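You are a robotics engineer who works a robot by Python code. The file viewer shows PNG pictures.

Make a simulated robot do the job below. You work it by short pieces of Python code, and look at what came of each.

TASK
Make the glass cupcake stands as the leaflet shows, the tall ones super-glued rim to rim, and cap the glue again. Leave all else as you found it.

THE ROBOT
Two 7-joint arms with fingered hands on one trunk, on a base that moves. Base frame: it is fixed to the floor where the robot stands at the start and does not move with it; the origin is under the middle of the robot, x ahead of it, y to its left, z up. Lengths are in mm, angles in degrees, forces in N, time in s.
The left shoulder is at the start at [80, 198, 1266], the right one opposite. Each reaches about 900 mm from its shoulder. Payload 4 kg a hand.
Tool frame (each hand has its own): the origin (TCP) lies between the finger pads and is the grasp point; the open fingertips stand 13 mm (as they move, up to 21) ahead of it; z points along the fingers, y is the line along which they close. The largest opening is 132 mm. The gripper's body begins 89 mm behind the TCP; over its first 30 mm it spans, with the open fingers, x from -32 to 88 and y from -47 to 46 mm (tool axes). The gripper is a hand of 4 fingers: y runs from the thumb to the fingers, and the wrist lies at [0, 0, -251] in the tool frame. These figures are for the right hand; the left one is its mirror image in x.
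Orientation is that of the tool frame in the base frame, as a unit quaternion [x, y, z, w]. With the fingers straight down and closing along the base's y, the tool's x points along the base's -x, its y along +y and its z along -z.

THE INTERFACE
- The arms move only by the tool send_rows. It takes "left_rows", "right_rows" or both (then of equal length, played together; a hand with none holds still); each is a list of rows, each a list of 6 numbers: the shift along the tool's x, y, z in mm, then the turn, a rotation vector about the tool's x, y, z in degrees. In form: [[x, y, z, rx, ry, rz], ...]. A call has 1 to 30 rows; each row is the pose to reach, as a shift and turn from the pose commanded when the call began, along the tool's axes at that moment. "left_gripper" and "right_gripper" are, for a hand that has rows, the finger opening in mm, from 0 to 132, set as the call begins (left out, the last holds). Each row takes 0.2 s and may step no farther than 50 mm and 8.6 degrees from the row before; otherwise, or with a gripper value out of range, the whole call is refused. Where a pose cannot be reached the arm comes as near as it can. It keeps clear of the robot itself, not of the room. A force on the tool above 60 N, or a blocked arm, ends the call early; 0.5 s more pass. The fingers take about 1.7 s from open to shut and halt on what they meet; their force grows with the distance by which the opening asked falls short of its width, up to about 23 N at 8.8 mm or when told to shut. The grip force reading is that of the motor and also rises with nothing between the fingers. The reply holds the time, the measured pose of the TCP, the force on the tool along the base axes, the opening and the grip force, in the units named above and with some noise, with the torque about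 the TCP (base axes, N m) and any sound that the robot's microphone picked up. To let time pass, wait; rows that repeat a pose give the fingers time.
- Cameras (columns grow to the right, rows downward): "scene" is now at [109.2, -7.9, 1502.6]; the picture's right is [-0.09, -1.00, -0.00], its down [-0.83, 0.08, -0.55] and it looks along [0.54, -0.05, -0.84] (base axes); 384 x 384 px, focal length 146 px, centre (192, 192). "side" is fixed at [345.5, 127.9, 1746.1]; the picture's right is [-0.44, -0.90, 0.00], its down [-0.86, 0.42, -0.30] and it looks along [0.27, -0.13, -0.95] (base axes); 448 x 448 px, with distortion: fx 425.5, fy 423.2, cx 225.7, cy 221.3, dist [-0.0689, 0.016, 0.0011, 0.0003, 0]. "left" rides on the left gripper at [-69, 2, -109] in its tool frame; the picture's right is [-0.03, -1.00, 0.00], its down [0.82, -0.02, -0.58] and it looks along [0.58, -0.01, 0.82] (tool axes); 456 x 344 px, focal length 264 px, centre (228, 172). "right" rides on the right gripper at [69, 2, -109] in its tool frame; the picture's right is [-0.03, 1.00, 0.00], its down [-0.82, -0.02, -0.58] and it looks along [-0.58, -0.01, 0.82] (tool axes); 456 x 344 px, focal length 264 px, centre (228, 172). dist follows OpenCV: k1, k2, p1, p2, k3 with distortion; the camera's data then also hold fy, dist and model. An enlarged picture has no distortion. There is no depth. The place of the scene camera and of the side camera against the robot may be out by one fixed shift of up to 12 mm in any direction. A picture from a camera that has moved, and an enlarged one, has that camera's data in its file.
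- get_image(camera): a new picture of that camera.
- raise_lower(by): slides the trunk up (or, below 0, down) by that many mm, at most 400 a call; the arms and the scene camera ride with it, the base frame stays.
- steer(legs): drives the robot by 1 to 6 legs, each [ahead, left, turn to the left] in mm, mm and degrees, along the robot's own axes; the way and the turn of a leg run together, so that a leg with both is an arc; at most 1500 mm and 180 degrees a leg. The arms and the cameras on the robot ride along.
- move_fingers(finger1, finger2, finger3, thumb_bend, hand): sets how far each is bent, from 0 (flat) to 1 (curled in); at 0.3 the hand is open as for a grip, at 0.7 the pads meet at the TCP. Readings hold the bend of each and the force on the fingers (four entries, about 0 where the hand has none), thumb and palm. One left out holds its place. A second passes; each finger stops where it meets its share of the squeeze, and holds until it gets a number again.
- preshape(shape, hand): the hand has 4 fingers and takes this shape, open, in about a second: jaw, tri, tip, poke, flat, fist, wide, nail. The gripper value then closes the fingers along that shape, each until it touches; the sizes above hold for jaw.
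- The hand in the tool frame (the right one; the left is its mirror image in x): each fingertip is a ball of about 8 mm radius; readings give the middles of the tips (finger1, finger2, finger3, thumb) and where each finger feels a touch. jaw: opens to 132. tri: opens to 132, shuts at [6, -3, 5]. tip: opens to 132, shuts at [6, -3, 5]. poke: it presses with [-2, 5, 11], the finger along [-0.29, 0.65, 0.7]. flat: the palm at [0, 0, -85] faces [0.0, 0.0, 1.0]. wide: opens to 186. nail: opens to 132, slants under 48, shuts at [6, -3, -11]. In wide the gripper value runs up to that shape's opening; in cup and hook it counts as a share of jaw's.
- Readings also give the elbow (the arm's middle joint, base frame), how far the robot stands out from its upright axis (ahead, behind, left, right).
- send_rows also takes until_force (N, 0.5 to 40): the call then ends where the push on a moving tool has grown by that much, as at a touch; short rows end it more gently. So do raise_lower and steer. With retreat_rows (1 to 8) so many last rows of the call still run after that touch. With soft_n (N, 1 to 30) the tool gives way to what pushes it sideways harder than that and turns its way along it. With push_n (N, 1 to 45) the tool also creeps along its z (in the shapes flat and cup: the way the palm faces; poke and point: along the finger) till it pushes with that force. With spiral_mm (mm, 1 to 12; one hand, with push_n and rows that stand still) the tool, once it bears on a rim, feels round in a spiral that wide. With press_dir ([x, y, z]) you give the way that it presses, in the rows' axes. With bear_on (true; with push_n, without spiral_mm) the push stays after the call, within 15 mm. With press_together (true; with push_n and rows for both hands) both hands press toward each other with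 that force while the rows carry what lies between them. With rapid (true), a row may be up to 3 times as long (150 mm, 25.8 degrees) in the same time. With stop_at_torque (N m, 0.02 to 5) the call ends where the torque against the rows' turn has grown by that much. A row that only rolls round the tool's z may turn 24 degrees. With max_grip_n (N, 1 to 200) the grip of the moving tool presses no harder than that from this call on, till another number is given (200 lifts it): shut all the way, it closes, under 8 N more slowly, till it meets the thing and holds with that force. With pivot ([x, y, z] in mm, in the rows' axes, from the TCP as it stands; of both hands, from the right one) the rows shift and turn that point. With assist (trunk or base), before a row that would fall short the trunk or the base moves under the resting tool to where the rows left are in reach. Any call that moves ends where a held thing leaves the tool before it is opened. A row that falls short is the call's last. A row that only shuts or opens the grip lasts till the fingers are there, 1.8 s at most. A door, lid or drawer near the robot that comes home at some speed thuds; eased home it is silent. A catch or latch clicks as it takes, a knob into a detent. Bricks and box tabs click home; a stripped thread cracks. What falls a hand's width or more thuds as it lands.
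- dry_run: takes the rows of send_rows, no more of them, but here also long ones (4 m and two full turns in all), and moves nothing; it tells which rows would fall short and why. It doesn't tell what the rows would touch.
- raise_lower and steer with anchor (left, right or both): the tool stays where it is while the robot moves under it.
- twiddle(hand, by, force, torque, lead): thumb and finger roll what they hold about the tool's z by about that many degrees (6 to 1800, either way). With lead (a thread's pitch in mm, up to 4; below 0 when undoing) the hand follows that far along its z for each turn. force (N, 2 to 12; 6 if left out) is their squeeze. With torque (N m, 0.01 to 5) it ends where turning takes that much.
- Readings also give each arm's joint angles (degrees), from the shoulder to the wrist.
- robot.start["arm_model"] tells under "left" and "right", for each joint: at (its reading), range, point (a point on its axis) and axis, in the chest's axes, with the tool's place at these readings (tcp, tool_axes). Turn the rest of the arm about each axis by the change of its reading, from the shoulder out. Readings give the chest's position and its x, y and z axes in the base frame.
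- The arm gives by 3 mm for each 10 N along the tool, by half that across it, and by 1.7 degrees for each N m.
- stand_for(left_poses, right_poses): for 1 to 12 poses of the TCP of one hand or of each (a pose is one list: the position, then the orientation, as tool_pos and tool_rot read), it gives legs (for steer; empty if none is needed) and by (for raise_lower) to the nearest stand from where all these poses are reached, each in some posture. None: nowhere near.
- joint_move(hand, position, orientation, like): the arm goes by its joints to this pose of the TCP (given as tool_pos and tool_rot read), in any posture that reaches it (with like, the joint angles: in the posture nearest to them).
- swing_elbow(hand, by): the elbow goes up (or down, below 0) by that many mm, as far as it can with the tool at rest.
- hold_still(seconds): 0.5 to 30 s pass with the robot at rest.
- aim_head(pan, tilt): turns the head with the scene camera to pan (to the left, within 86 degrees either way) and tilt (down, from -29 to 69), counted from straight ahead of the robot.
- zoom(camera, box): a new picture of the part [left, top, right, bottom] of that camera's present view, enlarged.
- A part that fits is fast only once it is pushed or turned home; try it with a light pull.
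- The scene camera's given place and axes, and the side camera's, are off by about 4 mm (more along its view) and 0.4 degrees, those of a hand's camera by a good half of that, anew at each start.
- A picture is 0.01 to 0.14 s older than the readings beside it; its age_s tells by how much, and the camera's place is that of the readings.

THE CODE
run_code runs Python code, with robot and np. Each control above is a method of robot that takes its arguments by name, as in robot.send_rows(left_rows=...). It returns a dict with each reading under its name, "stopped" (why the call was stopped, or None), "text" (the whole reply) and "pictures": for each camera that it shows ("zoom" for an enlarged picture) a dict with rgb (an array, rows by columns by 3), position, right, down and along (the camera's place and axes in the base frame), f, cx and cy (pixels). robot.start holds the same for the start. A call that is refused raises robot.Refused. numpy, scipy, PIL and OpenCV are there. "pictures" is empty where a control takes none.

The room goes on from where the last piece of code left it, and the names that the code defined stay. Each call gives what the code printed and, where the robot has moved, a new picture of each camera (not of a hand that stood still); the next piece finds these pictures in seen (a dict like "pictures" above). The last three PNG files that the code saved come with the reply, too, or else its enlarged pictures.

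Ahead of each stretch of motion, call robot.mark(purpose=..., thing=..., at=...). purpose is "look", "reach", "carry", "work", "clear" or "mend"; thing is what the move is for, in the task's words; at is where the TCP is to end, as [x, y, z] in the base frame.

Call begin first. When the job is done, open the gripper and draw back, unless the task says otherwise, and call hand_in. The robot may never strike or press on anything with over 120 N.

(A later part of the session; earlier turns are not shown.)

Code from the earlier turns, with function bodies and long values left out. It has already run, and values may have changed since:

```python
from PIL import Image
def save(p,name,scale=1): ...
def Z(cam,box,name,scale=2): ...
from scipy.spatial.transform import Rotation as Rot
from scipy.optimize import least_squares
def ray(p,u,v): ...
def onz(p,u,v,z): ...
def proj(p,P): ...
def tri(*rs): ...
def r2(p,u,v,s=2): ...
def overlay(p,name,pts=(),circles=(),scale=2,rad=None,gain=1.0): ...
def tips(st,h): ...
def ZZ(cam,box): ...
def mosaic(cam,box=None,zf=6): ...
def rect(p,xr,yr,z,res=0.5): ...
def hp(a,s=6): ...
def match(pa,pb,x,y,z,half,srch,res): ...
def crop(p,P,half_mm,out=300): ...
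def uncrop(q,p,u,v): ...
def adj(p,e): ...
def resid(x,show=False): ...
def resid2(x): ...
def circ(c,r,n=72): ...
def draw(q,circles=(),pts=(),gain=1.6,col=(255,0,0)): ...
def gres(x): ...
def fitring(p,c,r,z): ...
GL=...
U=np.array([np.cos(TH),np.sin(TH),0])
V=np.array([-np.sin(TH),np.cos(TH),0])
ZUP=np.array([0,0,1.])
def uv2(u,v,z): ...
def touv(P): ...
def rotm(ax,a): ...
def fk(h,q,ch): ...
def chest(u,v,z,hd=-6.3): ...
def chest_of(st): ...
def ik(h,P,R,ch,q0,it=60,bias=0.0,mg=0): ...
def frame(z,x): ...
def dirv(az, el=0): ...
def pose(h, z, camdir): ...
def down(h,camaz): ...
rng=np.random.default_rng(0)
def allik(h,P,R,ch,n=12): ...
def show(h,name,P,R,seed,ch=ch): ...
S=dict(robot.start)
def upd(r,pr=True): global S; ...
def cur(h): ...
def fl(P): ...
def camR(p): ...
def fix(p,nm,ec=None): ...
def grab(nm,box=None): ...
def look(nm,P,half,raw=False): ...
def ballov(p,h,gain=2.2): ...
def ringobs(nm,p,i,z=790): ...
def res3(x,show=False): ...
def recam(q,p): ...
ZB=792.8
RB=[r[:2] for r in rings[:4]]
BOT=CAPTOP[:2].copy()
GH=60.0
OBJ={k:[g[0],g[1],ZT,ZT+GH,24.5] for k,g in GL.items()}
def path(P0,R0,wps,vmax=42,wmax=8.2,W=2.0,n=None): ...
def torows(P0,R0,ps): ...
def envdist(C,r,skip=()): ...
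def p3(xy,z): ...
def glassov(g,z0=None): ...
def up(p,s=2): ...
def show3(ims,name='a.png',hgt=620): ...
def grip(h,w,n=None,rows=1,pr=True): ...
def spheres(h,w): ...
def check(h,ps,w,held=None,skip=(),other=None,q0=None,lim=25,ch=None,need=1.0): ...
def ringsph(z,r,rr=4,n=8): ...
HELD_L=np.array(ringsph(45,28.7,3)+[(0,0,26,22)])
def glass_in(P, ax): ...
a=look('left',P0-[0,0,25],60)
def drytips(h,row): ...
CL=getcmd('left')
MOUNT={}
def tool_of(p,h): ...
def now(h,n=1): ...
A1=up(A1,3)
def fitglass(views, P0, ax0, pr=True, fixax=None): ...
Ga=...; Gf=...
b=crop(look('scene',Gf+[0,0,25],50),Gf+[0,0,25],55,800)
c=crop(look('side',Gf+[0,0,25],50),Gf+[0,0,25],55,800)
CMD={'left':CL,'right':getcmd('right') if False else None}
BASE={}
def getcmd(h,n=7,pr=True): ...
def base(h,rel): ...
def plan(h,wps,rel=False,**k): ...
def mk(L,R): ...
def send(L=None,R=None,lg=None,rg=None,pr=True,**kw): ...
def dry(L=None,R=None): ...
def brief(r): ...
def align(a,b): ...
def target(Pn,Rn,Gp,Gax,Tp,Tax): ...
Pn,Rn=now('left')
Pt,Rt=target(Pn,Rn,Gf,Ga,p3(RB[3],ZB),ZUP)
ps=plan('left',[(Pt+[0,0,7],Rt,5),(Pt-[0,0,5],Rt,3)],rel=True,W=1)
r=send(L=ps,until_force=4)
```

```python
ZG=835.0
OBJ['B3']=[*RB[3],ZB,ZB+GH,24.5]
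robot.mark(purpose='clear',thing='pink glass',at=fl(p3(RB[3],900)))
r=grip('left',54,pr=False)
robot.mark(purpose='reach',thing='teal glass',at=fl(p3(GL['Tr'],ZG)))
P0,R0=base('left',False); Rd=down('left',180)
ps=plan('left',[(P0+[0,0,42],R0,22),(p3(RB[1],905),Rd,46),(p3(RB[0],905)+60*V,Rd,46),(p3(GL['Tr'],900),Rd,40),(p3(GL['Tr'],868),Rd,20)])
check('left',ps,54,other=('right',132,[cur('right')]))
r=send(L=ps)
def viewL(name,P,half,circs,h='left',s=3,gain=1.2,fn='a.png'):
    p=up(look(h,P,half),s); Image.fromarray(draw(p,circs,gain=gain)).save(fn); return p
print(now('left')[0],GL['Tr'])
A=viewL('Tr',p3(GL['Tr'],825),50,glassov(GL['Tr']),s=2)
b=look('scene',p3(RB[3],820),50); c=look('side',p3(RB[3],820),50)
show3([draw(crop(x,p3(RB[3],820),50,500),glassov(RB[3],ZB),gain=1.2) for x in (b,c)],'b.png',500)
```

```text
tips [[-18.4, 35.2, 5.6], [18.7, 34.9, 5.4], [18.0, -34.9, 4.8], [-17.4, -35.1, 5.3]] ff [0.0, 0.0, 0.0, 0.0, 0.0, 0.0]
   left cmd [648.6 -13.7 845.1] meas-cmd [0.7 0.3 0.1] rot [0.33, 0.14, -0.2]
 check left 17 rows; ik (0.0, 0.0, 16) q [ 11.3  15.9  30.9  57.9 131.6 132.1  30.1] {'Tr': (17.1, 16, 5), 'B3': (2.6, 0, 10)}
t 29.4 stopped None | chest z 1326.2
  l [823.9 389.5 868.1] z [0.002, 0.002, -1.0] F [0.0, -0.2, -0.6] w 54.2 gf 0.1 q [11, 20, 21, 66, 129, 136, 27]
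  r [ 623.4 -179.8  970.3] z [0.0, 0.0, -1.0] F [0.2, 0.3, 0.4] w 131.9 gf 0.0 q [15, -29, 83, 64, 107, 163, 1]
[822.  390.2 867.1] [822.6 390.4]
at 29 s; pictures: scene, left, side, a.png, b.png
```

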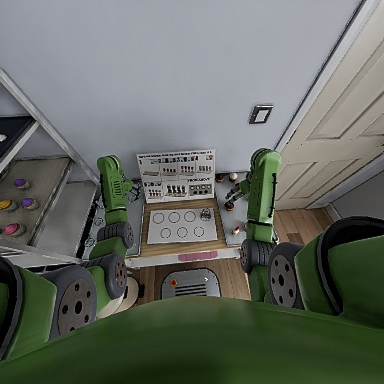

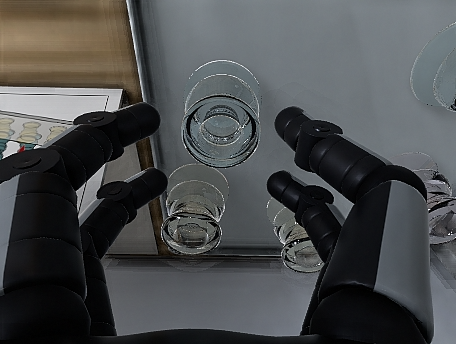

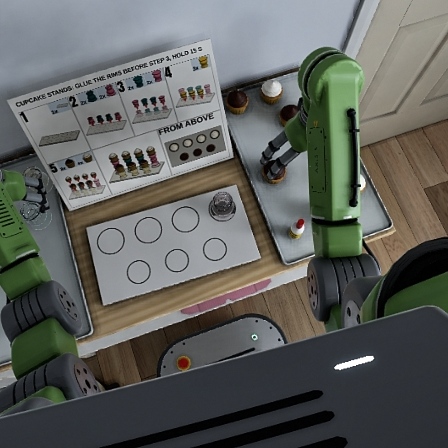

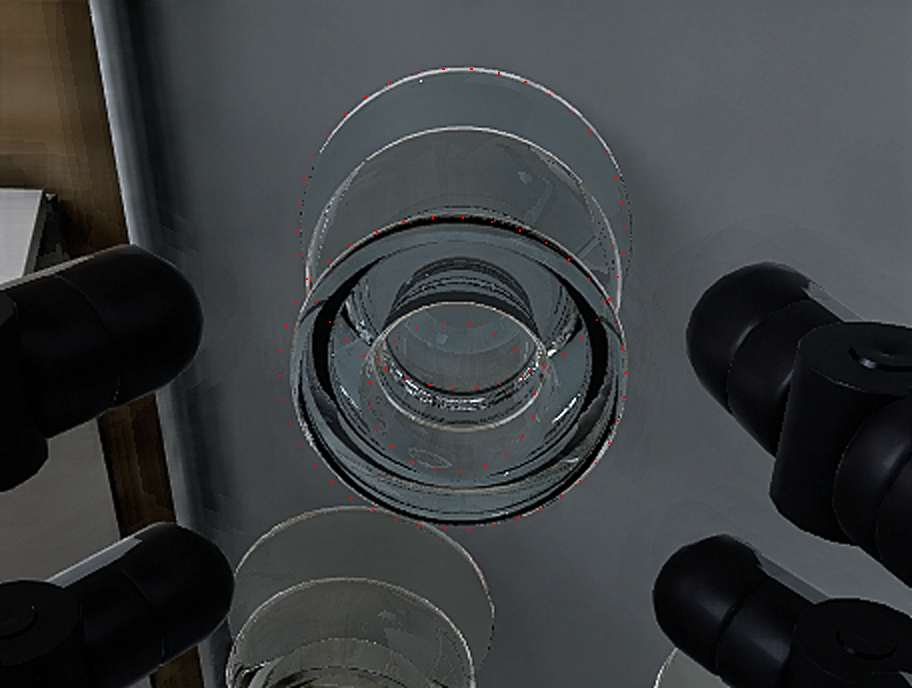

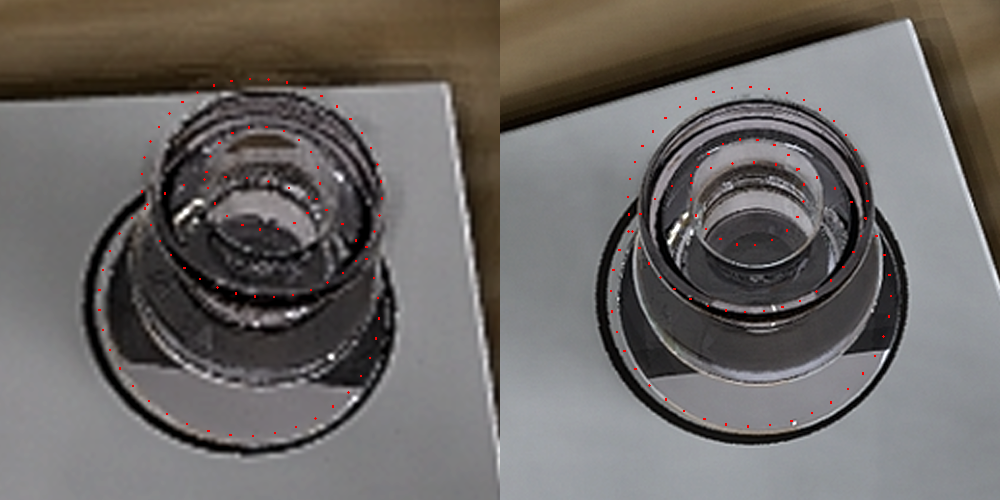

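```python
def descend_grip(h,P,R,n=12,w=54,skip=(),v=14,rows=4):
    ps=plan(h,[(P,R,v)],rel=True); check(h,ps,w,skip=skip)
    send(**{'L' if h=='left' else 'R':ps},pr=False)
    return grip(h,0,n,rows=rows)
def inhand(h='left',off=25,half=45,fn='a.png',gain=1.2):
    Pn,Rn=now(h); p=up(look(h,Pn+Rn@[0,0,off],half),3); Image.fromarray(draw(p,gain=gain)).save(fn); return p
r=descend_grip('left',p3(GL['Tr'],ZG),Rd)
if S['left_gripper_force']>3 or sum(S['left_finger forces'])>4:
    del OBJ['Tr']
    robot.mark(purpose='carry',thing='teal glass to its back ring',at=fl(p3(RB[2],845)))
    P0,R0=base('left',False)
    ps=plan('left',[(P0+[0,0,48]-12*U,Rd,18),(uv2(690,400,890),Rd,40),(p3(RB[2],888),Rd,44),(p3(RB[2],860),Rd,16)])
    check('left',ps,23,HELD_L)
    r=send(L=ps); print(S['left_fingertips'],S['left_finger forces'])
    A=inhand()
```

```text
check left 5 rows; ik (0.0, 0.0, 4) q [ 11.2  20.7  17.2  64.1 134.5 127.6  33.1] {'leaflet': (18.5, 4, 16), 'Tr': (5.7, 2, 10)}
t 33.0 stopped None | chest z 1326.2
  l [823.2 390.7 835.5] z [-0.0, 0.002, -1.0] F [0.1, 0.1, -0.8] w 22.5 gf 8.4 q [11, 21, 16, 65, 134, 128, 33]
  r [ 623.5 -179.7  970.3] z [0.0, 0.0, -1.0] F [0.2, 0.2, 0.2] w 131.9 gf 0.0 q [15, -29, 83, 64, 107, 163, 1]
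   left_mean force [-0.13, 0.12, -0.15]
   left_touch [[-14.4, 15.9, 8.2], [15.1, 13.6, 1.6], [14.1, -11.5, 9.9], [-17.6, -17.7, -4.6]]
   right_mean force [-0.17, 0.03, -0.07]
   tips [[-16.9, 17.9, 5.6], [17.9, 14.1, 3.8], [18.1, -13.9, 5.0], [-18.4, -19.9, 3.8]] ff [9.1, 7.0, 7.9, 0.1, 7.5, 0.0]
 check left 15 rows; ik (0.0, 0.0, 14) q [-32.5   3.8  28.8  78.4 122.9 144.   65.3] {'table': (9.8, 0, 33), 'board': (19.2, 14, 27)}
t 36.9 stopped None | chest z 1326.7
  l [665.6  76.1 859.4] z [-0.0, 0.004, -1.0] F [0.3, -0.5, -1.3] w 21.9 gf 11.5 q [-32, 10, 17, 86, 120, 148, 62]
  r [ 624.5 -181.4  971.5] z [-0.0, 0.002, -1.0] F [0.3, 0.0, 0.6] w 131.9 gf 0.0 q [15, -29, 83, 64, 107, 163, 1]
   left_touch [[-14.1, 15.5, 10.2], [13.9, 14.3, 2.0], [13.9, -11.6, 11.3], [-16.4, -18.0, -3.7]]
[[-16.9, 17.9, 5.6], [18.0, 13.4, 3.5], [18.1, -13.9, 5.0], [-18.3, -19.0, 4.3]] [15.7, 12.3, 13.5, 0.0, 9.9, 0.1]
at 37 s; pictures: scene, left, side, a.png
```

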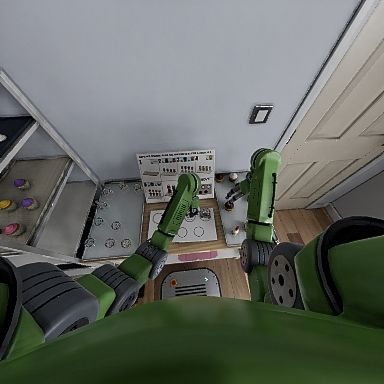

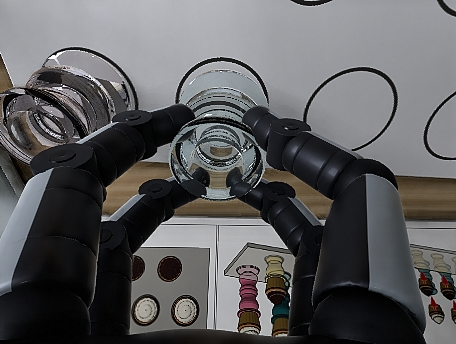

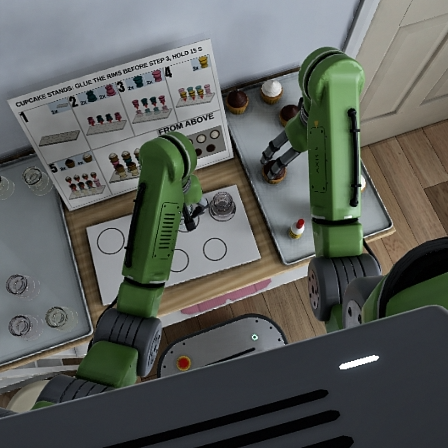

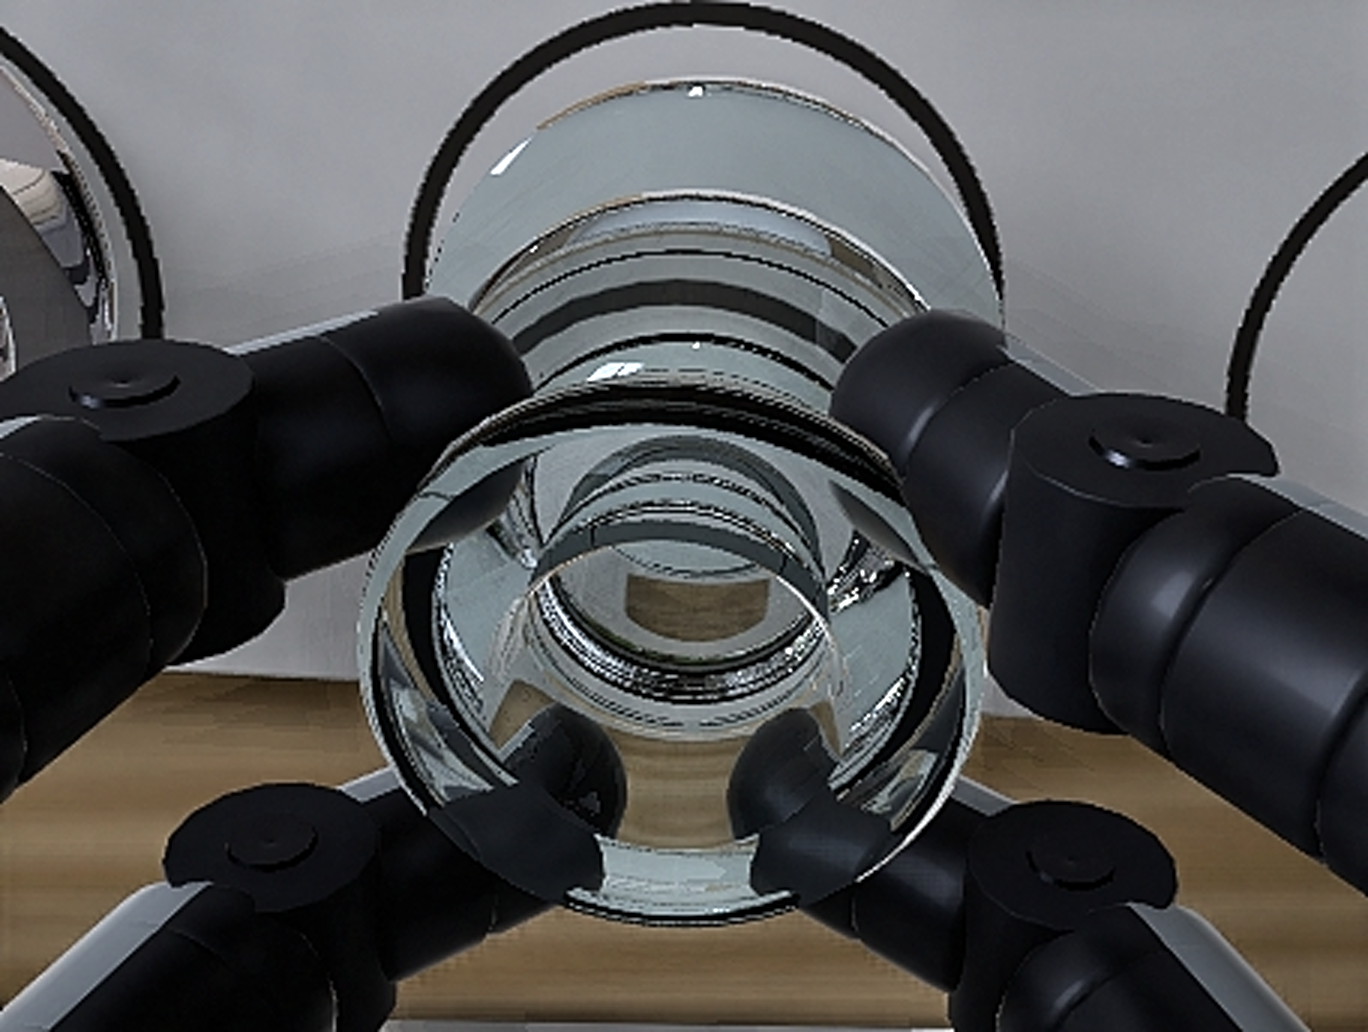

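```python
def setdown_L(A,pts,ring,name):
    Pn,Rn=now('left')
    Gf,Ga=fitglass([(A,pts)],Pn+[0,0,-52],ZUP); print('in hand',Rn.T@(Gf-Pn))
    Pt,Rt=target(Pn,Rn,Gf,Ga,p3(ring+[0.8,0.5],ZB),ZUP); print(Pn,Pt)
    assert np.linalg.norm((Pt-Pn)[:2])<10
    ps=plan('left',[(Pt+[0,0,6],Rt,5),(Pt-[0,0,6],Rt,3)],rel=True,W=1)
    r=send(L=ps,until_force=4)
    assert r['stopped']
    OBJ[name]=[*ring,ZB,ZB+GH,24.5]
    robot.mark(purpose='clear',thing='glass on its ring',at=fl(p3(ring,890)))
    grip('left',54,pr=False)
setdown_L(A,dict(rim=[(360,650),(985,670),(680,925),(425,835),(905,845),(440,455)],foot=[(425,290),(1003,300),(705,78),(530,130),(900,140)]),RB[2],'B2')
robot.mark(purpose='reach',thing='teal glass',at=fl(p3(GL['Tl1'],ZG)))
P0,R0=base('left',False)
ps=plan('left',[(P0+[0,0,42],R0,22),(p3(RB[0],905)+20*U,Rd,46),(p3(GL['Tl1'],900),Rd,46),(p3(GL['Tl1'],868),Rd,20)])
check('left',ps,54,need=0); 
r=send(L=ps); print(now('left')[0],GL['Tl1'])
A=viewL('',p3(GL['Tl1'],825),50,glassov(GL['Tl1']),s=2)
```

```text
foot [664.3  78.  806.4] axis [0.019, -0.05, 0.999] res [-0.7 -0.1 -0.2  0.8 -0.1  0.   0.4  0.3 -0.4  0.   0.1]
in hand [-2.2 -2.1 53.3]
[666.2  75.5 859.7] [665.4  78.8 846.2]
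t 38.9 stopped stopped in row 7 (left hand): the force on the tool changed by as much as was asked; the commanded pose now lies on the row's line, as far along as the tool got | chest z 1326.6
  l [663.1  81.1 843.9] z [0.025, -0.047, -0.999] F [-0.4, 0.0, 0.1] w 21.9 gf 11.6 q [-31, 8, 14, 90, 128, 140, 67]
  r [ 624.5 -181.4  971.5] z [-0.0, 0.002, -1.0] F [-0.2, 1.4, 0.2] w 131.9 gf 0.0 q [15, -29, 83, 64, 107, 163, 1]
   left_touch [[-14.0, 16.1, 9.4], [13.6, 14.9, 1.0], [14.3, -11.9, 11.6], [-16.5, -17.6, -3.6]]
   stopped in row 7 (left hand) the force on the tool changed by as much as was asked; the commanded pose now lies on the row's line, as far along as the tool got
   tips [[-18.4, 35.1, 5.2], [17.7, 34.5, 4.5], [18.2, -34.9, 4.8], [-19.1, -35.1, 5.6]] ff [0.1, 0.0, 0.1, 0.1, 0.0, 0.1]
   left cmd [663.4  80.9 844.7] meas-cmd [-0.2  0.2 -0.5] rot [0.28, -0.02, -0.14]
 check left 17 rows; ik (0.0, 0.0, 16) q [ 29.3  23.3  27.8  50.1 135.3 126.4  15.8] {'shelf': (16.3, 16, 12), 'Tl1': (17.1, 16, 5), 'B3': (19.2, 0, 6), 'B2': (3.2, 0, 15)}
t 44.5 stopped None | chest z 1327.6
  l [810.  552.9 866. ] z [0.0, 0.0, -1.0] F [0.3, -0.7, -0.3] w 54.3 gf 0.1 q [29, 27, 18, 59, 133, 130, 13]
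  r [ 625.4 -179.1  970.3] z [0.0, 0.0, -1.0] F [-0.3, -0.1, 0.7] w 131.9 gf 0.1 q [15, -29, 83, 64, 107, 163, 1]
[810.3 552.8 866.7] [810.5 552.1]
at 45 s; pictures: scene, left, side, a.png
```

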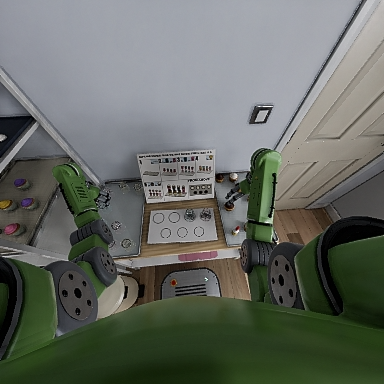

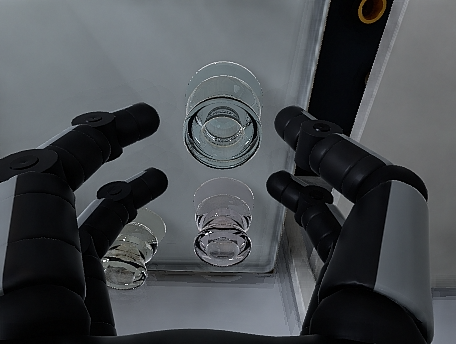

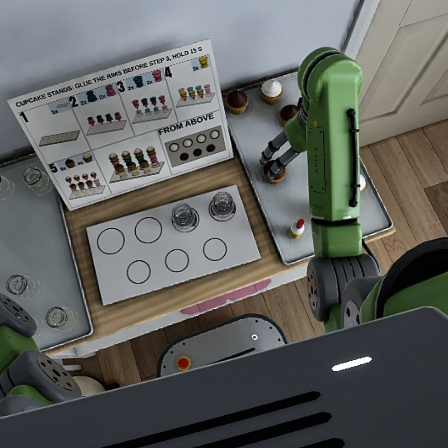

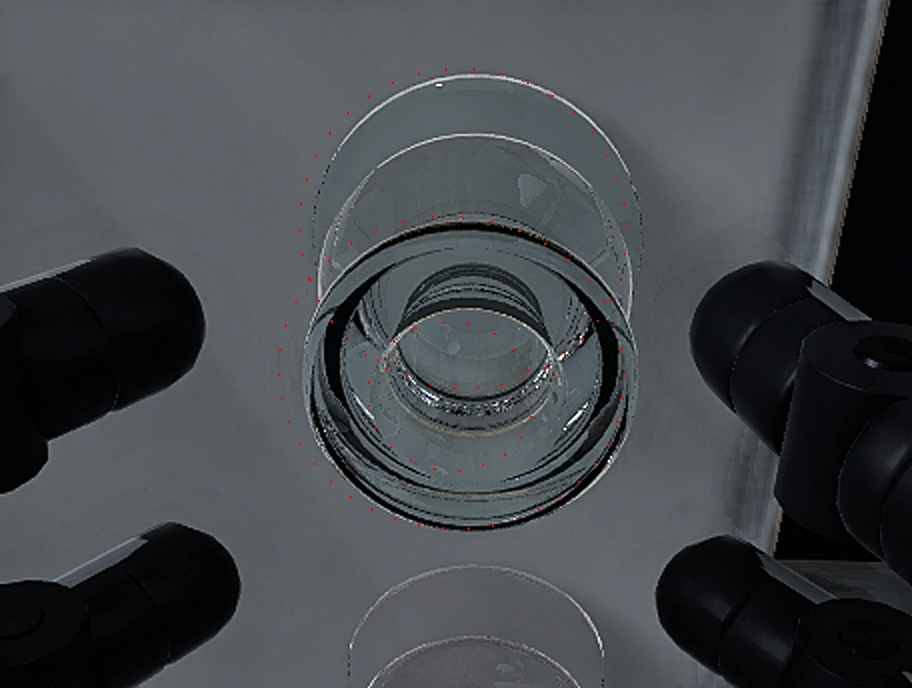

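```python
def descend_grip(h,P,R,n=12,w=54,skip=(),v=14,rows=4):
    ps=plan(h,[(P,R,v)]); check(h,ps,w,skip=skip)
    send(**{'L' if h=='left' else 'R':ps},pr=False)
    return grip(h,0,n,rows=rows)
def holding(h): return S[h+'_width']>8 and sum(S[h+'_finger forces'])>4
GL['Tl1']=GL['Tl1']+[0.8,1.6]
r=descend_grip('left',p3(GL['Tl1'],ZG),Rd)
assert holding('left')
del OBJ['Tl1']
robot.mark(purpose='carry',thing='teal glass to its back ring',at=fl(p3(RB[1],845)))
P0,R0=base('left',False)
ps=plan('left',[(P0+[0,0,45],Rd,18),(uv2(700,470,905),Rd,40),(p3(RB[1],895)+15*V,Rd,44),(p3(RB[1],880),Rd,25),(p3(RB[1],860),Rd,14)])
check('left',ps,23,HELD_L)
r=send(L=ps); print(S['left_fingertips'],S['left_finger forces'])
A=inhand()
```

```text
check left 5 rows; ik (0.0, 0.0, 4) q [ 29.5  28.4  13.6  56.2 138.2 121.5  18.6] {'shelf': (14.6, 4, 2), 'Tl1': (4.1, 4, 5)}
t 48.3 stopped None | chest z 1327.6
  l [811.9 553.9 834.3] z [0.0, -0.004, -1.0] F [0.3, -1.4, 0.2] w 21.9 gf 8.3 q [29, 29, 13, 57, 138, 122, 18]
  r [ 625.5 -179.2  970.3] z [0.0, 0.0, -1.0] F [-0.8, -0.9, 0.2] w 131.9 gf 0.1 q [15, -29, 83, 64, 107, 163, 1]
   left_mean force [-0.16, -0.12, 0.0]
   left_touch [[-14.0, 15.4, 10.9], [15.4, 10.3, 3.8], [15.1, -14.3, 10.4], [-16.2, -19.2, -3.7]]
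   right_mean force [-0.02, 0.08, 0.11]
   tips [[-17.7, 17.1, 4.9], [17.8, 13.3, 4.6], [17.6, -16.5, 4.5], [-18.9, -19.6, 4.1]] ff [9.2, 7.0, 11.2, 0.1, 8.3, 0.0]
 check left 17 rows; ik (0.0, 0.0, 16) q [-20.9  -5.8  34.7  83.1 121.1 146.4  51.9] {'table': (8.8, 0, 34), 'board': (19.2, 16, 27), 'shelf': (18.6, 1, 25)}
t 52.9 stopped None | chest z 1326.8
  l [677.  166.9 859.6] z [0.0, 0.0, -1.0] F [0.7, -0.2, -1.9] w 20.9 gf 12.2 q [-21, 2, 20, 94, 115, 154, 46]
  r [ 623.7 -180.7  969.9] z [-0.0, 0.002, -1.0] F [0.1, 0.3, 1.4] w 131.9 gf 0.0 q [15, -29, 83, 64, 107, 163, 1]
   left_touch [[-13.9, 15.7, 11.7], [15.4, 10.9, 2.4], [13.5, -12.8, 10.4], [-15.8, -18.3, -2.9]]
[[-17.7, 17.1, 4.9], [17.8, 13.3, 4.6], [18.1, -15.5, 5.3], [-19.0, -19.3, 3.7]] [14.0, 10.0, 14.8, 0.0, 11.1, 0.0]
at 53 s; pictures: scene, left, side, a.png
```

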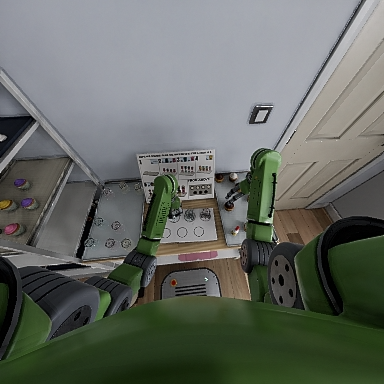

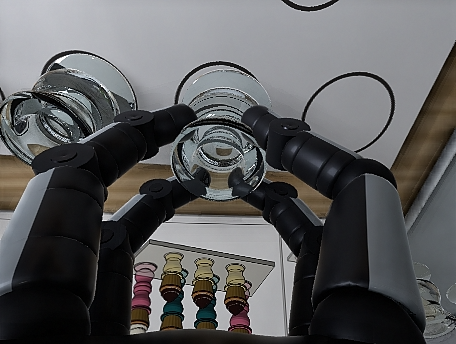

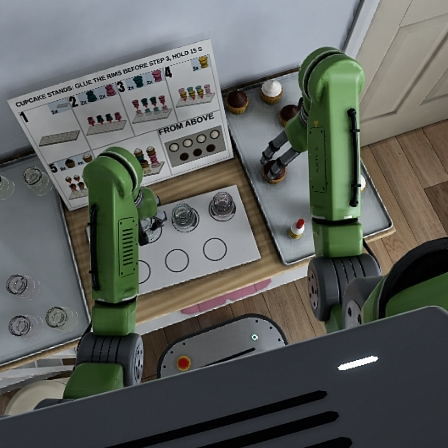

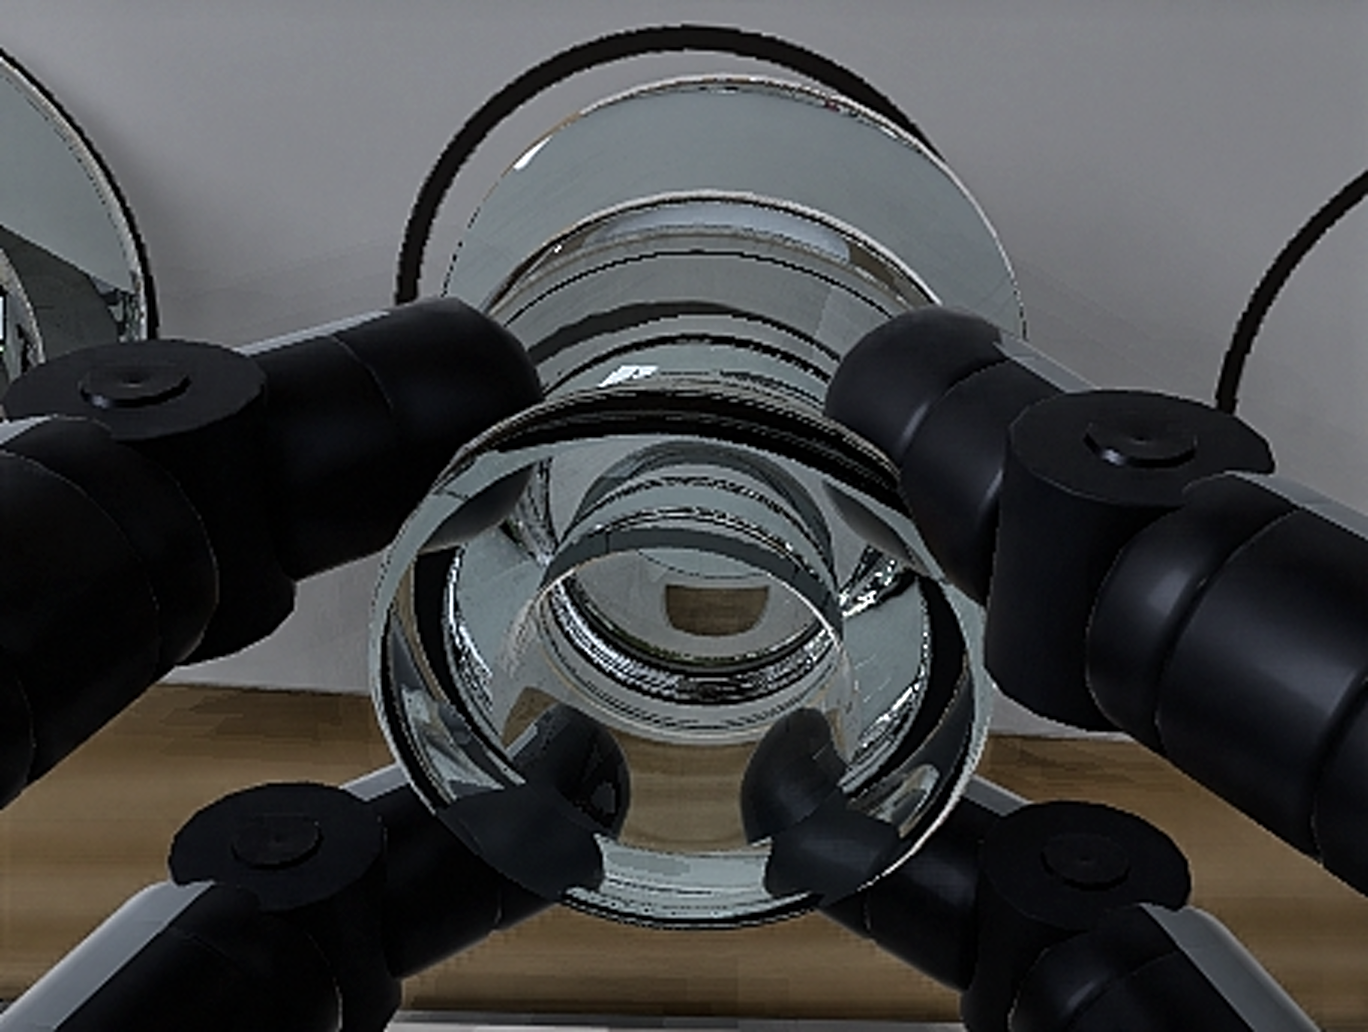

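```python
def setdown_L(A,pts,ring,name):
    Pn,Rn=now('left')
    Gf,Ga=fitglass([(A,pts)],Pn+[0,0,-52],ZUP); print('in hand',Rn.T@(Gf-Pn))
    Pt,Rt=target(Pn,Rn,Gf,Ga,p3(ring+[0.8,0.3],ZB),ZUP); print(Pn,Pt)
    assert np.linalg.norm((Pt-Pn)[:2])<10
    ps=plan('left',[(Pt+[0,0,6],Rt,5),(Pt-[0,0,6],Rt,3)],W=1)
    r=send(L=ps,until_force=4)
    assert r['stopped']
    OBJ[name]=[*ring,ZB,ZB+GH,24.5]
    robot.mark(purpose='clear',thing='glass on its ring',at=fl(p3(ring,890)))
    grip('left',54,pr=False)
setdown_L(A,dict(rim=[(370,660),(994,680),(690,930),(440,835),(915,855),(450,460)],foot=[(444,293),(1026,320),(735,75),(545,132),(930,150)]),RB[1],'B1')
GL['Pfar']=GL['Pfar']+[0.8,1.2]
P0,R0=base('left',False)
ps=plan('left',[(P0+[0,0,42],R0,22),(uv2(700,450,905),Rd,46),(p3(GL['Pfar'],895)-15*U,Rd,46),(p3(GL['Pfar'],875),Rd,25),(p3(GL['Pfar'],ZG),Rd,20)])
check('left',ps,54,need=0); t=dry(L=ps)
```

```text
foot [675.2 170.7 806.9] axis [0.029, -0.07, 0.997] res [-0.7 -0.2 -0.2  0.3  0.   0.   0.2  0.3 -0.2  0.   0. ]
in hand [-2.4 -4.  52.7]
[677.3 166.5 859.6] [678.8 166.5 845.7]
t 54.9 stopped stopped in row 7 (left hand): the force on the tool changed by as much as was asked; the commanded pose now lies on the row's line, as far along as the tool got | chest z 1326.7
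  l [678.4 167.6 844.9] z [0.032, -0.064, -0.997] F [-0.1, -0.5, -0.6] w 21.0 gf 11.6 q [-19, 2, 14, 98, 127, 143, 54]
  r [ 623.8 -180.8  969.8] z [-0.0, 0.002, -1.0] F [0.6, 0.4, -0.4] w 131.9 gf 0.0 q [15, -29, 83, 64, 107, 163, 1]
   left_touch [[-13.2, 14.8, 10.9], [15.1, 10.0, 1.8], [14.1, -13.8, 9.3], [-16.1, -16.5, -1.5]]
   stopped in row 7 (left hand) the force on the tool changed by as much as was asked; the commanded pose now lies on the row's line, as far along as the tool got
   tips [[-17.8, 35.0, 4.4], [17.9, 35.8, 5.2], [17.3, -34.7, 4.8], [-17.9, -35.6, 5.2]] ff [0.0, 0.0, 0.1, 0.0, 0.1, 0.1]
   left cmd [678.8 167.  843.7] meas-cmd [-0.5  0.8  1.4] rot [0.13, -0.03, -0.26]
 check left 17 rows; ik (14.5, 1.0, 16) q [ 24.9  60.9  -7.4  27.7 151.2  96.6  36.2] {'shelf': (13.1, 16, 12), 'Pfar': (4.4, 15, 5), 'Y1': (14.9, 16, 16), 'B2': (16.7, 0, 6), 'B1': (5.1, 0, 5)}
 dry: left hand would fall short: row 15, 16, 17 (row 15: the arm is stretched; short by 11.0 mm and 0.0 degrees; the last pose is in reach with the trunk moved by -50.0 mm; with assist the robot looks for a place from which the rows are in reach)
at 56 s; pictures: scene, left, side
```

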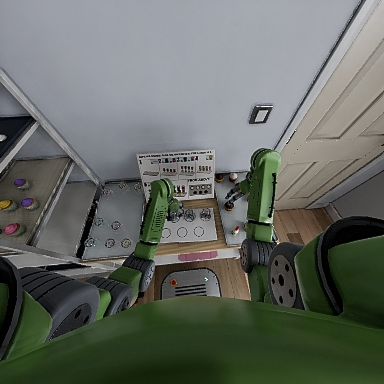

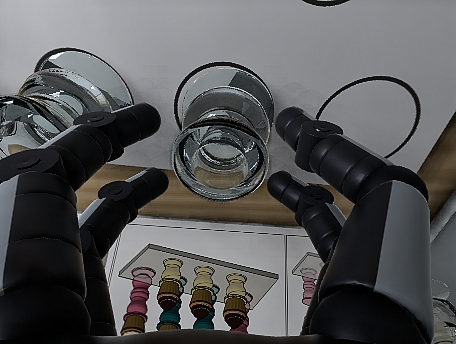

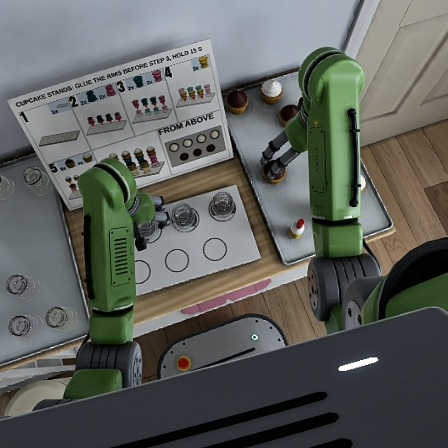

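```python
robot.mark(purpose='reach',thing='far pink glass',at=fl(p3(GL['Pfar'],ZG)))
ps=plan('left',[(P0+[0,0,42],R0,22),(uv2(700,450,920),Rd,46),(p3(GL['Pfar'],940),Rd,44)])
check('left',ps,54,need=0); t=dry(L=ps)
if 'every row' in t:
    r=send(L=ps,pr=False)
    r=upd(robot.raise_lower(by=-70)); CMD={'left':None,'right':None}
    print(now('left')[0],GL['Pfar'])
    A=viewL('',p3(GL['Pfar'],825),50,glassov(GL['Pfar']),s=2)
```

```text
check left 14 rows; ik (0.0, 0.0, 13) q [ 24.9  57.4   6.4  32.5 139.9 118.5  24.8] {'shelf': (13.1, 13, 12), 'B2': (16.9, 0, 6), 'B1': (5.1, 0, 5)}
 dry: every row is in reach
t 61.7 stopped None | chest z 1257.9
  l [909.2 542.1 869.4] z [0.0, -0.002, -1.0] F [-0.3, -0.1, 0.2] w 54.2 gf 0.1 q [25, 58, 1, 38, 139, 121, 24]
  r [ 623.9 -179.6  901.6] z [0.0, 0.0, -1.0] F [-0.5, -0.1, 0.8] w 131.9 gf 0.1 q [15, -29, 83, 64, 106, 163, 1]
[911.5 542.  868.7] [909.8 544.4]
at 62 s; pictures: scene, right, left, side, a.png
```

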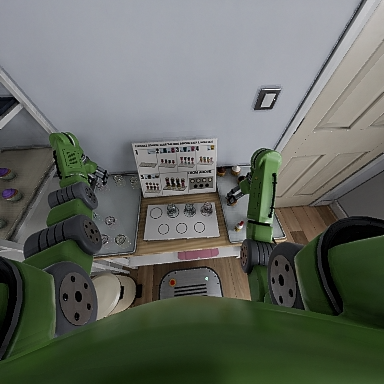

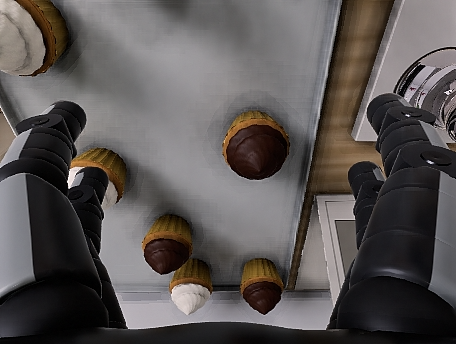

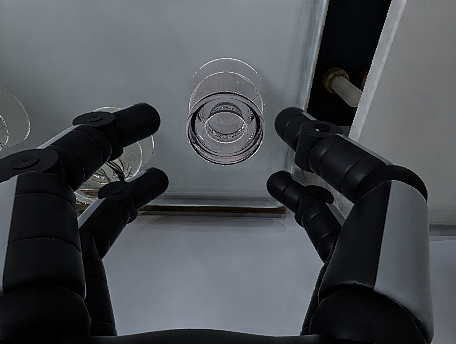

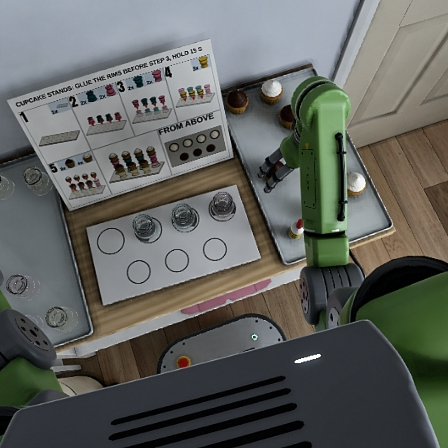

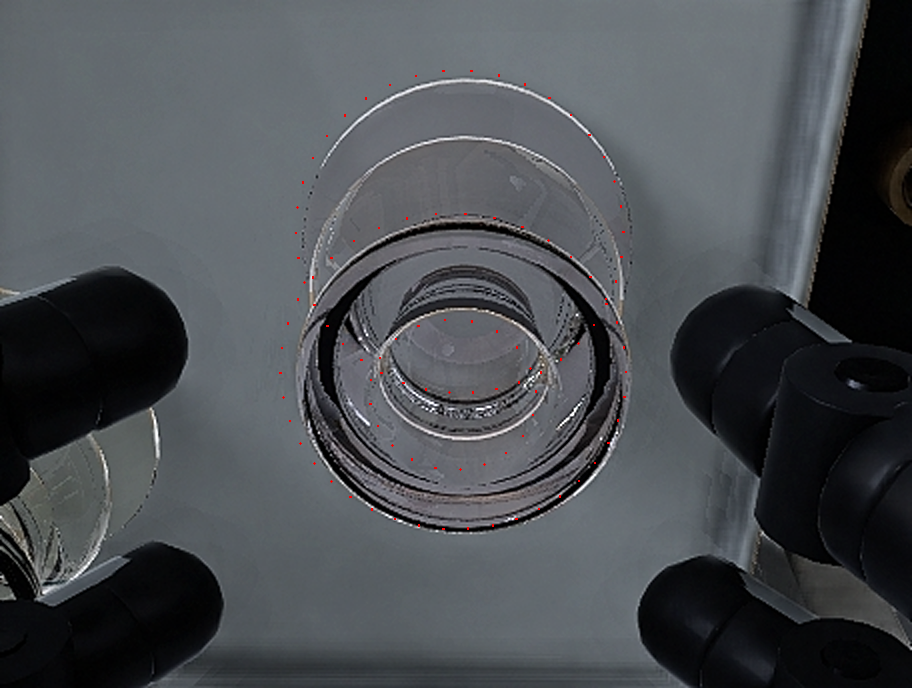

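```python
GL['Pfar']=GL['Pfar']+[1.0,1.0]
ps=plan('left',[(p3(GL['Pfar'],ZG),Rd,14)]); assert 'every row' in dry(L=ps)
r=descend_grip('left',p3(GL['Pfar'],ZG),Rd)
assert holding('left')
del OBJ['Pfar']
robot.mark(purpose='carry',thing='pink glass to the left back ring',at=fl(p3(RB[0],845)))
r=upd(robot.raise_lower(by=70),False); CMD={'left':None,'right':None}
P0,R0=base('left',False)
ps=plan('left',[(uv2(700,500,915),Rd,44),(p3(RB[0],895)+15*V,Rd,44),(p3(RB[0],880),Rd,25),(p3(RB[0],860),Rd,14)])
check('left',ps,23,HELD_L)
r=send(L=ps); print(S['left_fingertips'],S['left_finger forces'])
A=inhand()
```

```text
left cmd [910.2 542.6 868.9] meas-cmd [-1.  -0.5  0.5] rot [-0.12, 0.01, 0.12]
 dry: every row is in reach
 check left 5 rows; ik (0.0, 0.0, 4) q [ 24.9  62.   -3.1  31.2 144.7 109.5  29.6] {'shelf': (12.0, 4, 12), 'Pfar': (3.0, 4, 5), 'Y1': (15.5, 4, 16)}
t 65.9 stopped None | chest z 1257.8
  l [910.8 544.3 834.1] z [0.0, -0.002, -1.0] F [-0.5, -0.6, 0.4] w 22.4 gf 8.2 q [25, 62, -4, 33, 144, 110, 29]
  r [ 624.3 -179.5  901.2] z [0.0, 0.0, -1.0] F [-0.5, 0.1, 0.3] w 131.9 gf 0.0 q [15, -29, 83, 64, 106, 163, 1]
   left_mean force [-0.11, -0.07, -0.03]
   left_touch [[-16.2, 16.3, 4.6], [13.8, 11.5, 4.2], [14.6, -10.4, 7.8], [-15.8, -19.5, -2.4]]
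   right_mean force [0.1, -0.05, -0.03]
   tips [[-17.6, 19.2, 5.3], [17.9, 12.5, 4.4], [17.6, -12.5, 4.3], [-18.9, -21.1, 5.6]] ff [7.0, 5.3, 6.6, 0.1, 6.8, 0.1]
   left cmd [911.4 545.1 904.8] meas-cmd [-0.6  0.6 -0.5] rot [-0.11, 0.01, 0.1]
 check left 13 rows; ik (0.0, 0.0, 12) q [ -8.1  -7.6  32.4  88.7 118.3 149.8  36.2] {'board': (19.2, 12, 27), 'shelf': (23.8, 0, 25)}
t 71.1 stopped None | chest z 1328.0
  l [690.3 254.4 859.8] z [0.0, 0.0, -1.0] F [0.6, -0.1, -1.8] w 21.4 gf 12.0 q [-8, -3, 23, 96, 114, 155, 32]
  r [ 624.4 -179.8  970.7] z [0.0, 0.0, -1.0] F [-0.6, 1.2, 0.7] w 131.9 gf 0.0 q [15, -29, 83, 64, 106, 164, 1]
   left_touch [[-16.3, 16.1, 5.8], [14.7, 7.7, -0.2], [13.6, -9.0, 7.0], [-17.3, -18.2, -2.3]]
[[-18.1, 18.6, 3.9], [17.6, 9.9, 4.0], [17.4, -9.4, 2.6], [-18.7, -19.7, 3.9]] [12.8, 7.8, 10.0, 0.1, 11.5, 0.0]
at 71 s; pictures: scene, right, left, side, a.png
```

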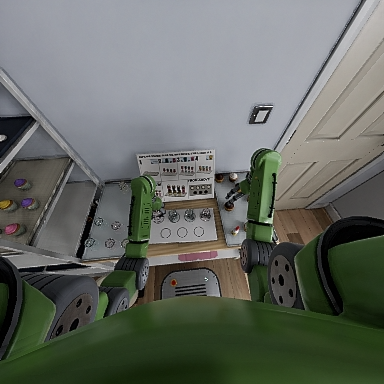

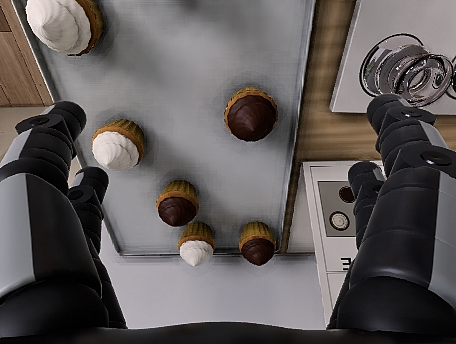

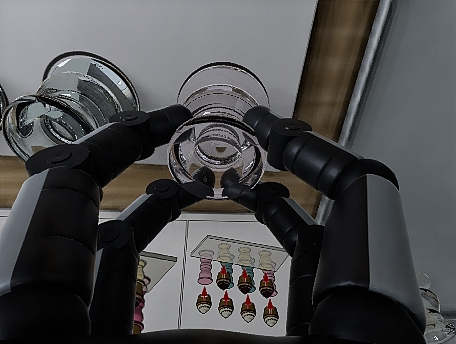

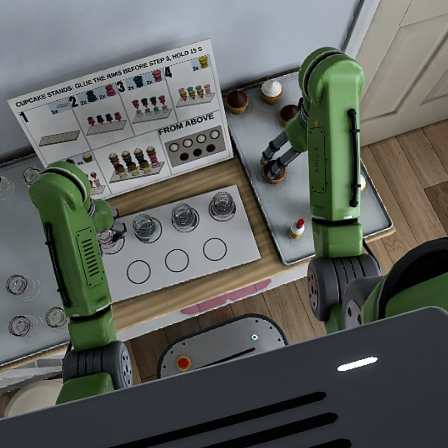

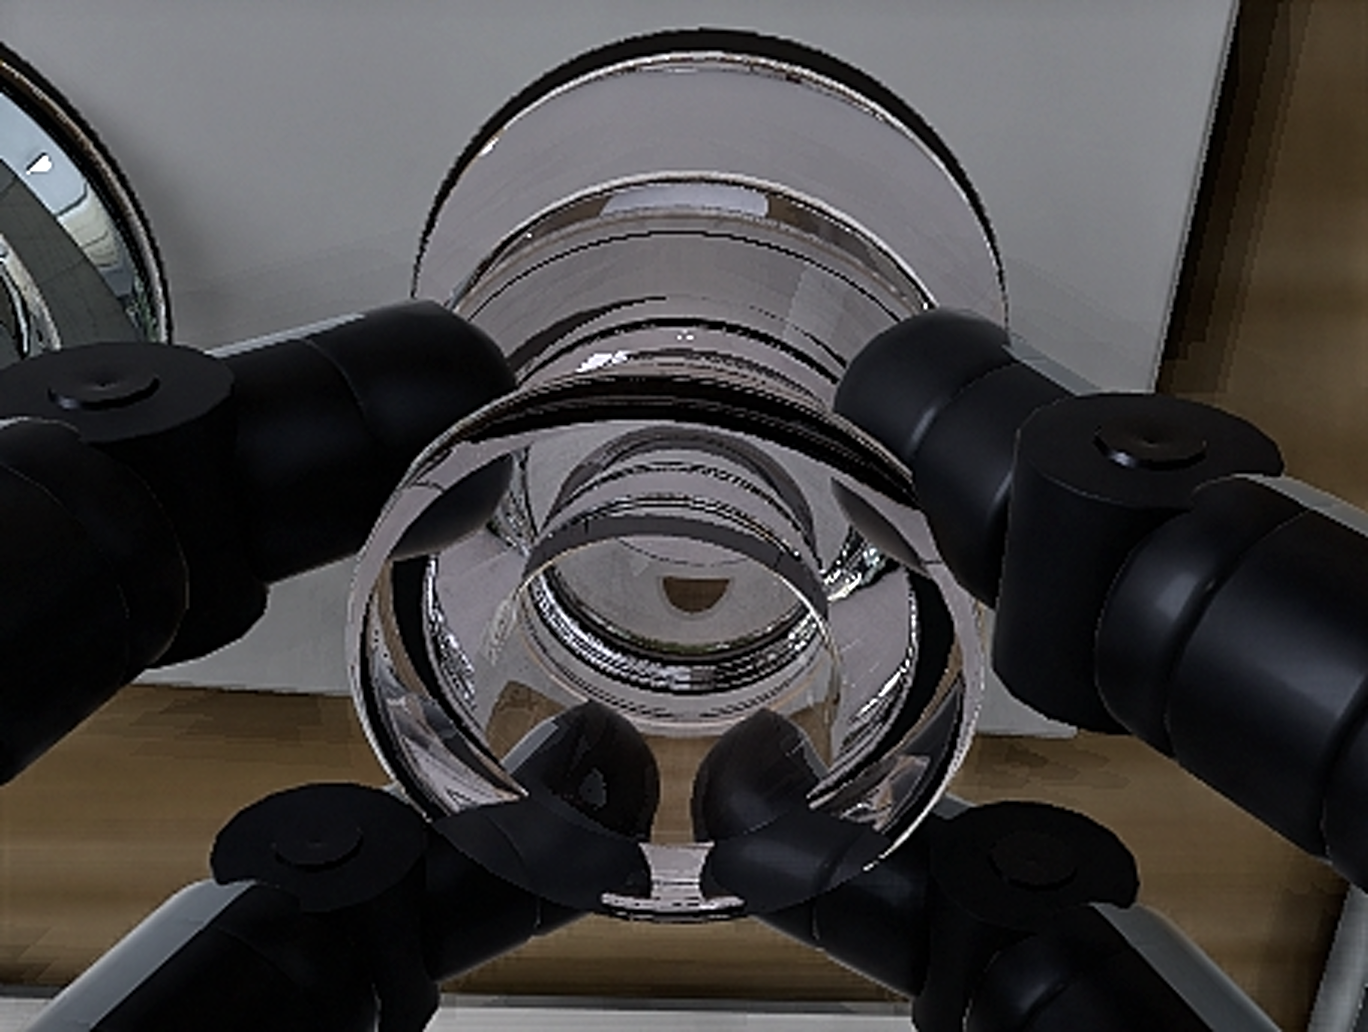

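```python
setdown_L(A,dict(rim=[(350,650),(983,670),(670,922),(410,820),(900,850),(435,440)],foot=[(413,293),(1008,310),(710,52),(520,107),(915,130)]),RB[0],'B0')
ch=chest_of(S); print(touv(ch[0]))
for az in (-30,-45,-60):
    qq=show('left','bottle az%d'%az,np.r_[BOT,809],pose('left',dirv(az,-15),ZUP),[-50,20,40,60,120,60,0],ch)
    for i in (3,2,1,0):
        show('left','  glue b%d'%i,np.r_[RB[i],905]+25*dirv(az),pose('left',dirv(az,-10),-ZUP),qq,ch)
```

```text
foot [686.1 255.2 808.3] axis [0.042, -0.05, 0.998] res [-0.9 -0.2 -0.2  0.3  0.1  0.1  0.2  0.2 -0.3  0.1  0.1]
in hand [-4.9 -1.7 51.2]
[691.  253.  859.5] [694.5 255.9 844.2]
t 73.0 stopped stopped in row 7 (left hand): the force on the tool changed by as much as was asked; the commanded pose now lies on the row's line, as far along as the tool got | chest z 1327.9
  l [695.4 254.6 842.1] z [0.04, -0.042, -0.998] F [0.3, 0.0, -1.5] w 21.4 gf 12.3 q [-6, -2, 16, 99, 126, 144, 40]
  r [ 624.7 -179.8  970.6] z [0.0, 0.0, -1.0] F [0.2, -0.1, -0.3] w 131.9 gf 0.0 q [15, -29, 83, 64, 106, 164, 1]
   left_touch [[-15.2, 16.3, 6.4], [14.7, 8.3, 0.7], [14.0, -7.5, 7.4], [-17.1, -17.0, -0.5]]
   stopped in row 7 (left hand) the force on the tool changed by as much as was asked; the commanded pose now lies on the row's line, as far along as the tool got
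   tips [[-17.7, 35.1, 5.4], [17.7, 35.9, 5.5], [17.6, -34.2, 5.2], [-18.6, -34.4, 5.3]] ff [0.0, 0.0, 0.1, 0.0, 0.0, 0.1]
[ 209.6  181.  1328. ]
l bottle az-30 [-83.9  -5.2  19.8  56.4  78.2  60.   -3.6] err 0.0 0.0 elbow [ 293.9  317.7 1007.4] wrist [324.2  42.5 874.1]
l   glue b3 [-51.2 -16.8   8.6  96.1 105.   25.9 154.2] err 0.0 0.0 elbow [263.9 407.9 995.9] wrist [454.8 171.9 948.6]
l   glue b2 [-34.6 -33.9  22.5  95.4 130.    6.8 137.2] err 0.0 0.0 elbow [ 211.5  431.1 1017. ] wrist [458.5 261.7 948.7]
l   glue b1 [ -9.3 -54.5  51.8  78.  106.7 -24.3 171. ] err 0.0 0.0 elbow [ 180.   396.3 1061.1] wrist [462.3 351.4 948.6]
l   glue b0 [ 18.7 -65.   79.9  50.9 113.9 -56.8 171. ] err 1.0 0.4 elbow [ 217.   355.2 1104.1] wrist [466.2 440.5 946. ]
l bottle az-45 [-75.4 -11.1  15.1  68.9  81.6  33.7  -0.3] err 0.0 0.0 elbow [291.  364.5 998.2] wrist [362.8  92.8 874.1]
l   glue b3 [ -38.7  -27.    26.5   85.7   53.3   -9.6 -139.4] err 0.0 0.0 elbow [ 254.4  405.2 1010.2] wrist [490.1 218.  948.6]
l   glue b2 [ -19.3  -20.6    0.2  107.4   81.5  -30.9 -158.8] err 0.0 0.0 elbow [ 207.7  406.7 1000.9] wrist [493.8 307.8 948.6]
l   glue b1 [   4.7  -20.1   -3.2  110.1   95.3  -58.4 -160.2] err 0.0 0.0 elbow [ 196.3  371.4 1001.9] wrist [497.7 397.4 948.6]
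l   glue b0 [  26.5  -15.3   -3.3  106.6  104.8  -85.  -154.2] err 0.0 0.0 elbow [230.1 350.6 995.4] wrist [501.5 486.9 948.6]
l bottle az-60 [-63.3  -1.4 -11.8  88.1  87.8   3.4   1.3] err 0.0 0.0 elbow [283.8 385.6 988.4] wrist [413.  131.4 874.1]
l   glue b3 [ -27.    -6.9   -7.   103.    83.7  -39.7 -156.5] err 0.0 0.0 elbow [264.5 390.7 989.6] wrist [536.2 253.3 948.6]
l   glue b2 [  -8.3  -10.2   -8.2  107.1   94.9  -61.1 -157.5] err 0.0 0.0 elbow [238.9 386.1 992.1] wrist [539.9 343.1 948.6]
l   glue b1 [  11.6   -9.3   -7.9  105.9  104.6  -85.3 -153.3] err 0.0 0.0 elbow [245.9 370.6 991.2] wrist [543.8 432.8 948.6]
l   glue b0 [  28.6   -3.8   -7.1  100.1  114.4 -107.6 -146.2] err 0.0 0.0 elbow [280.6 375.6 988.7] wrist [547.6 522.3 948.6]
at 74 s; pictures: scene, left, side
```

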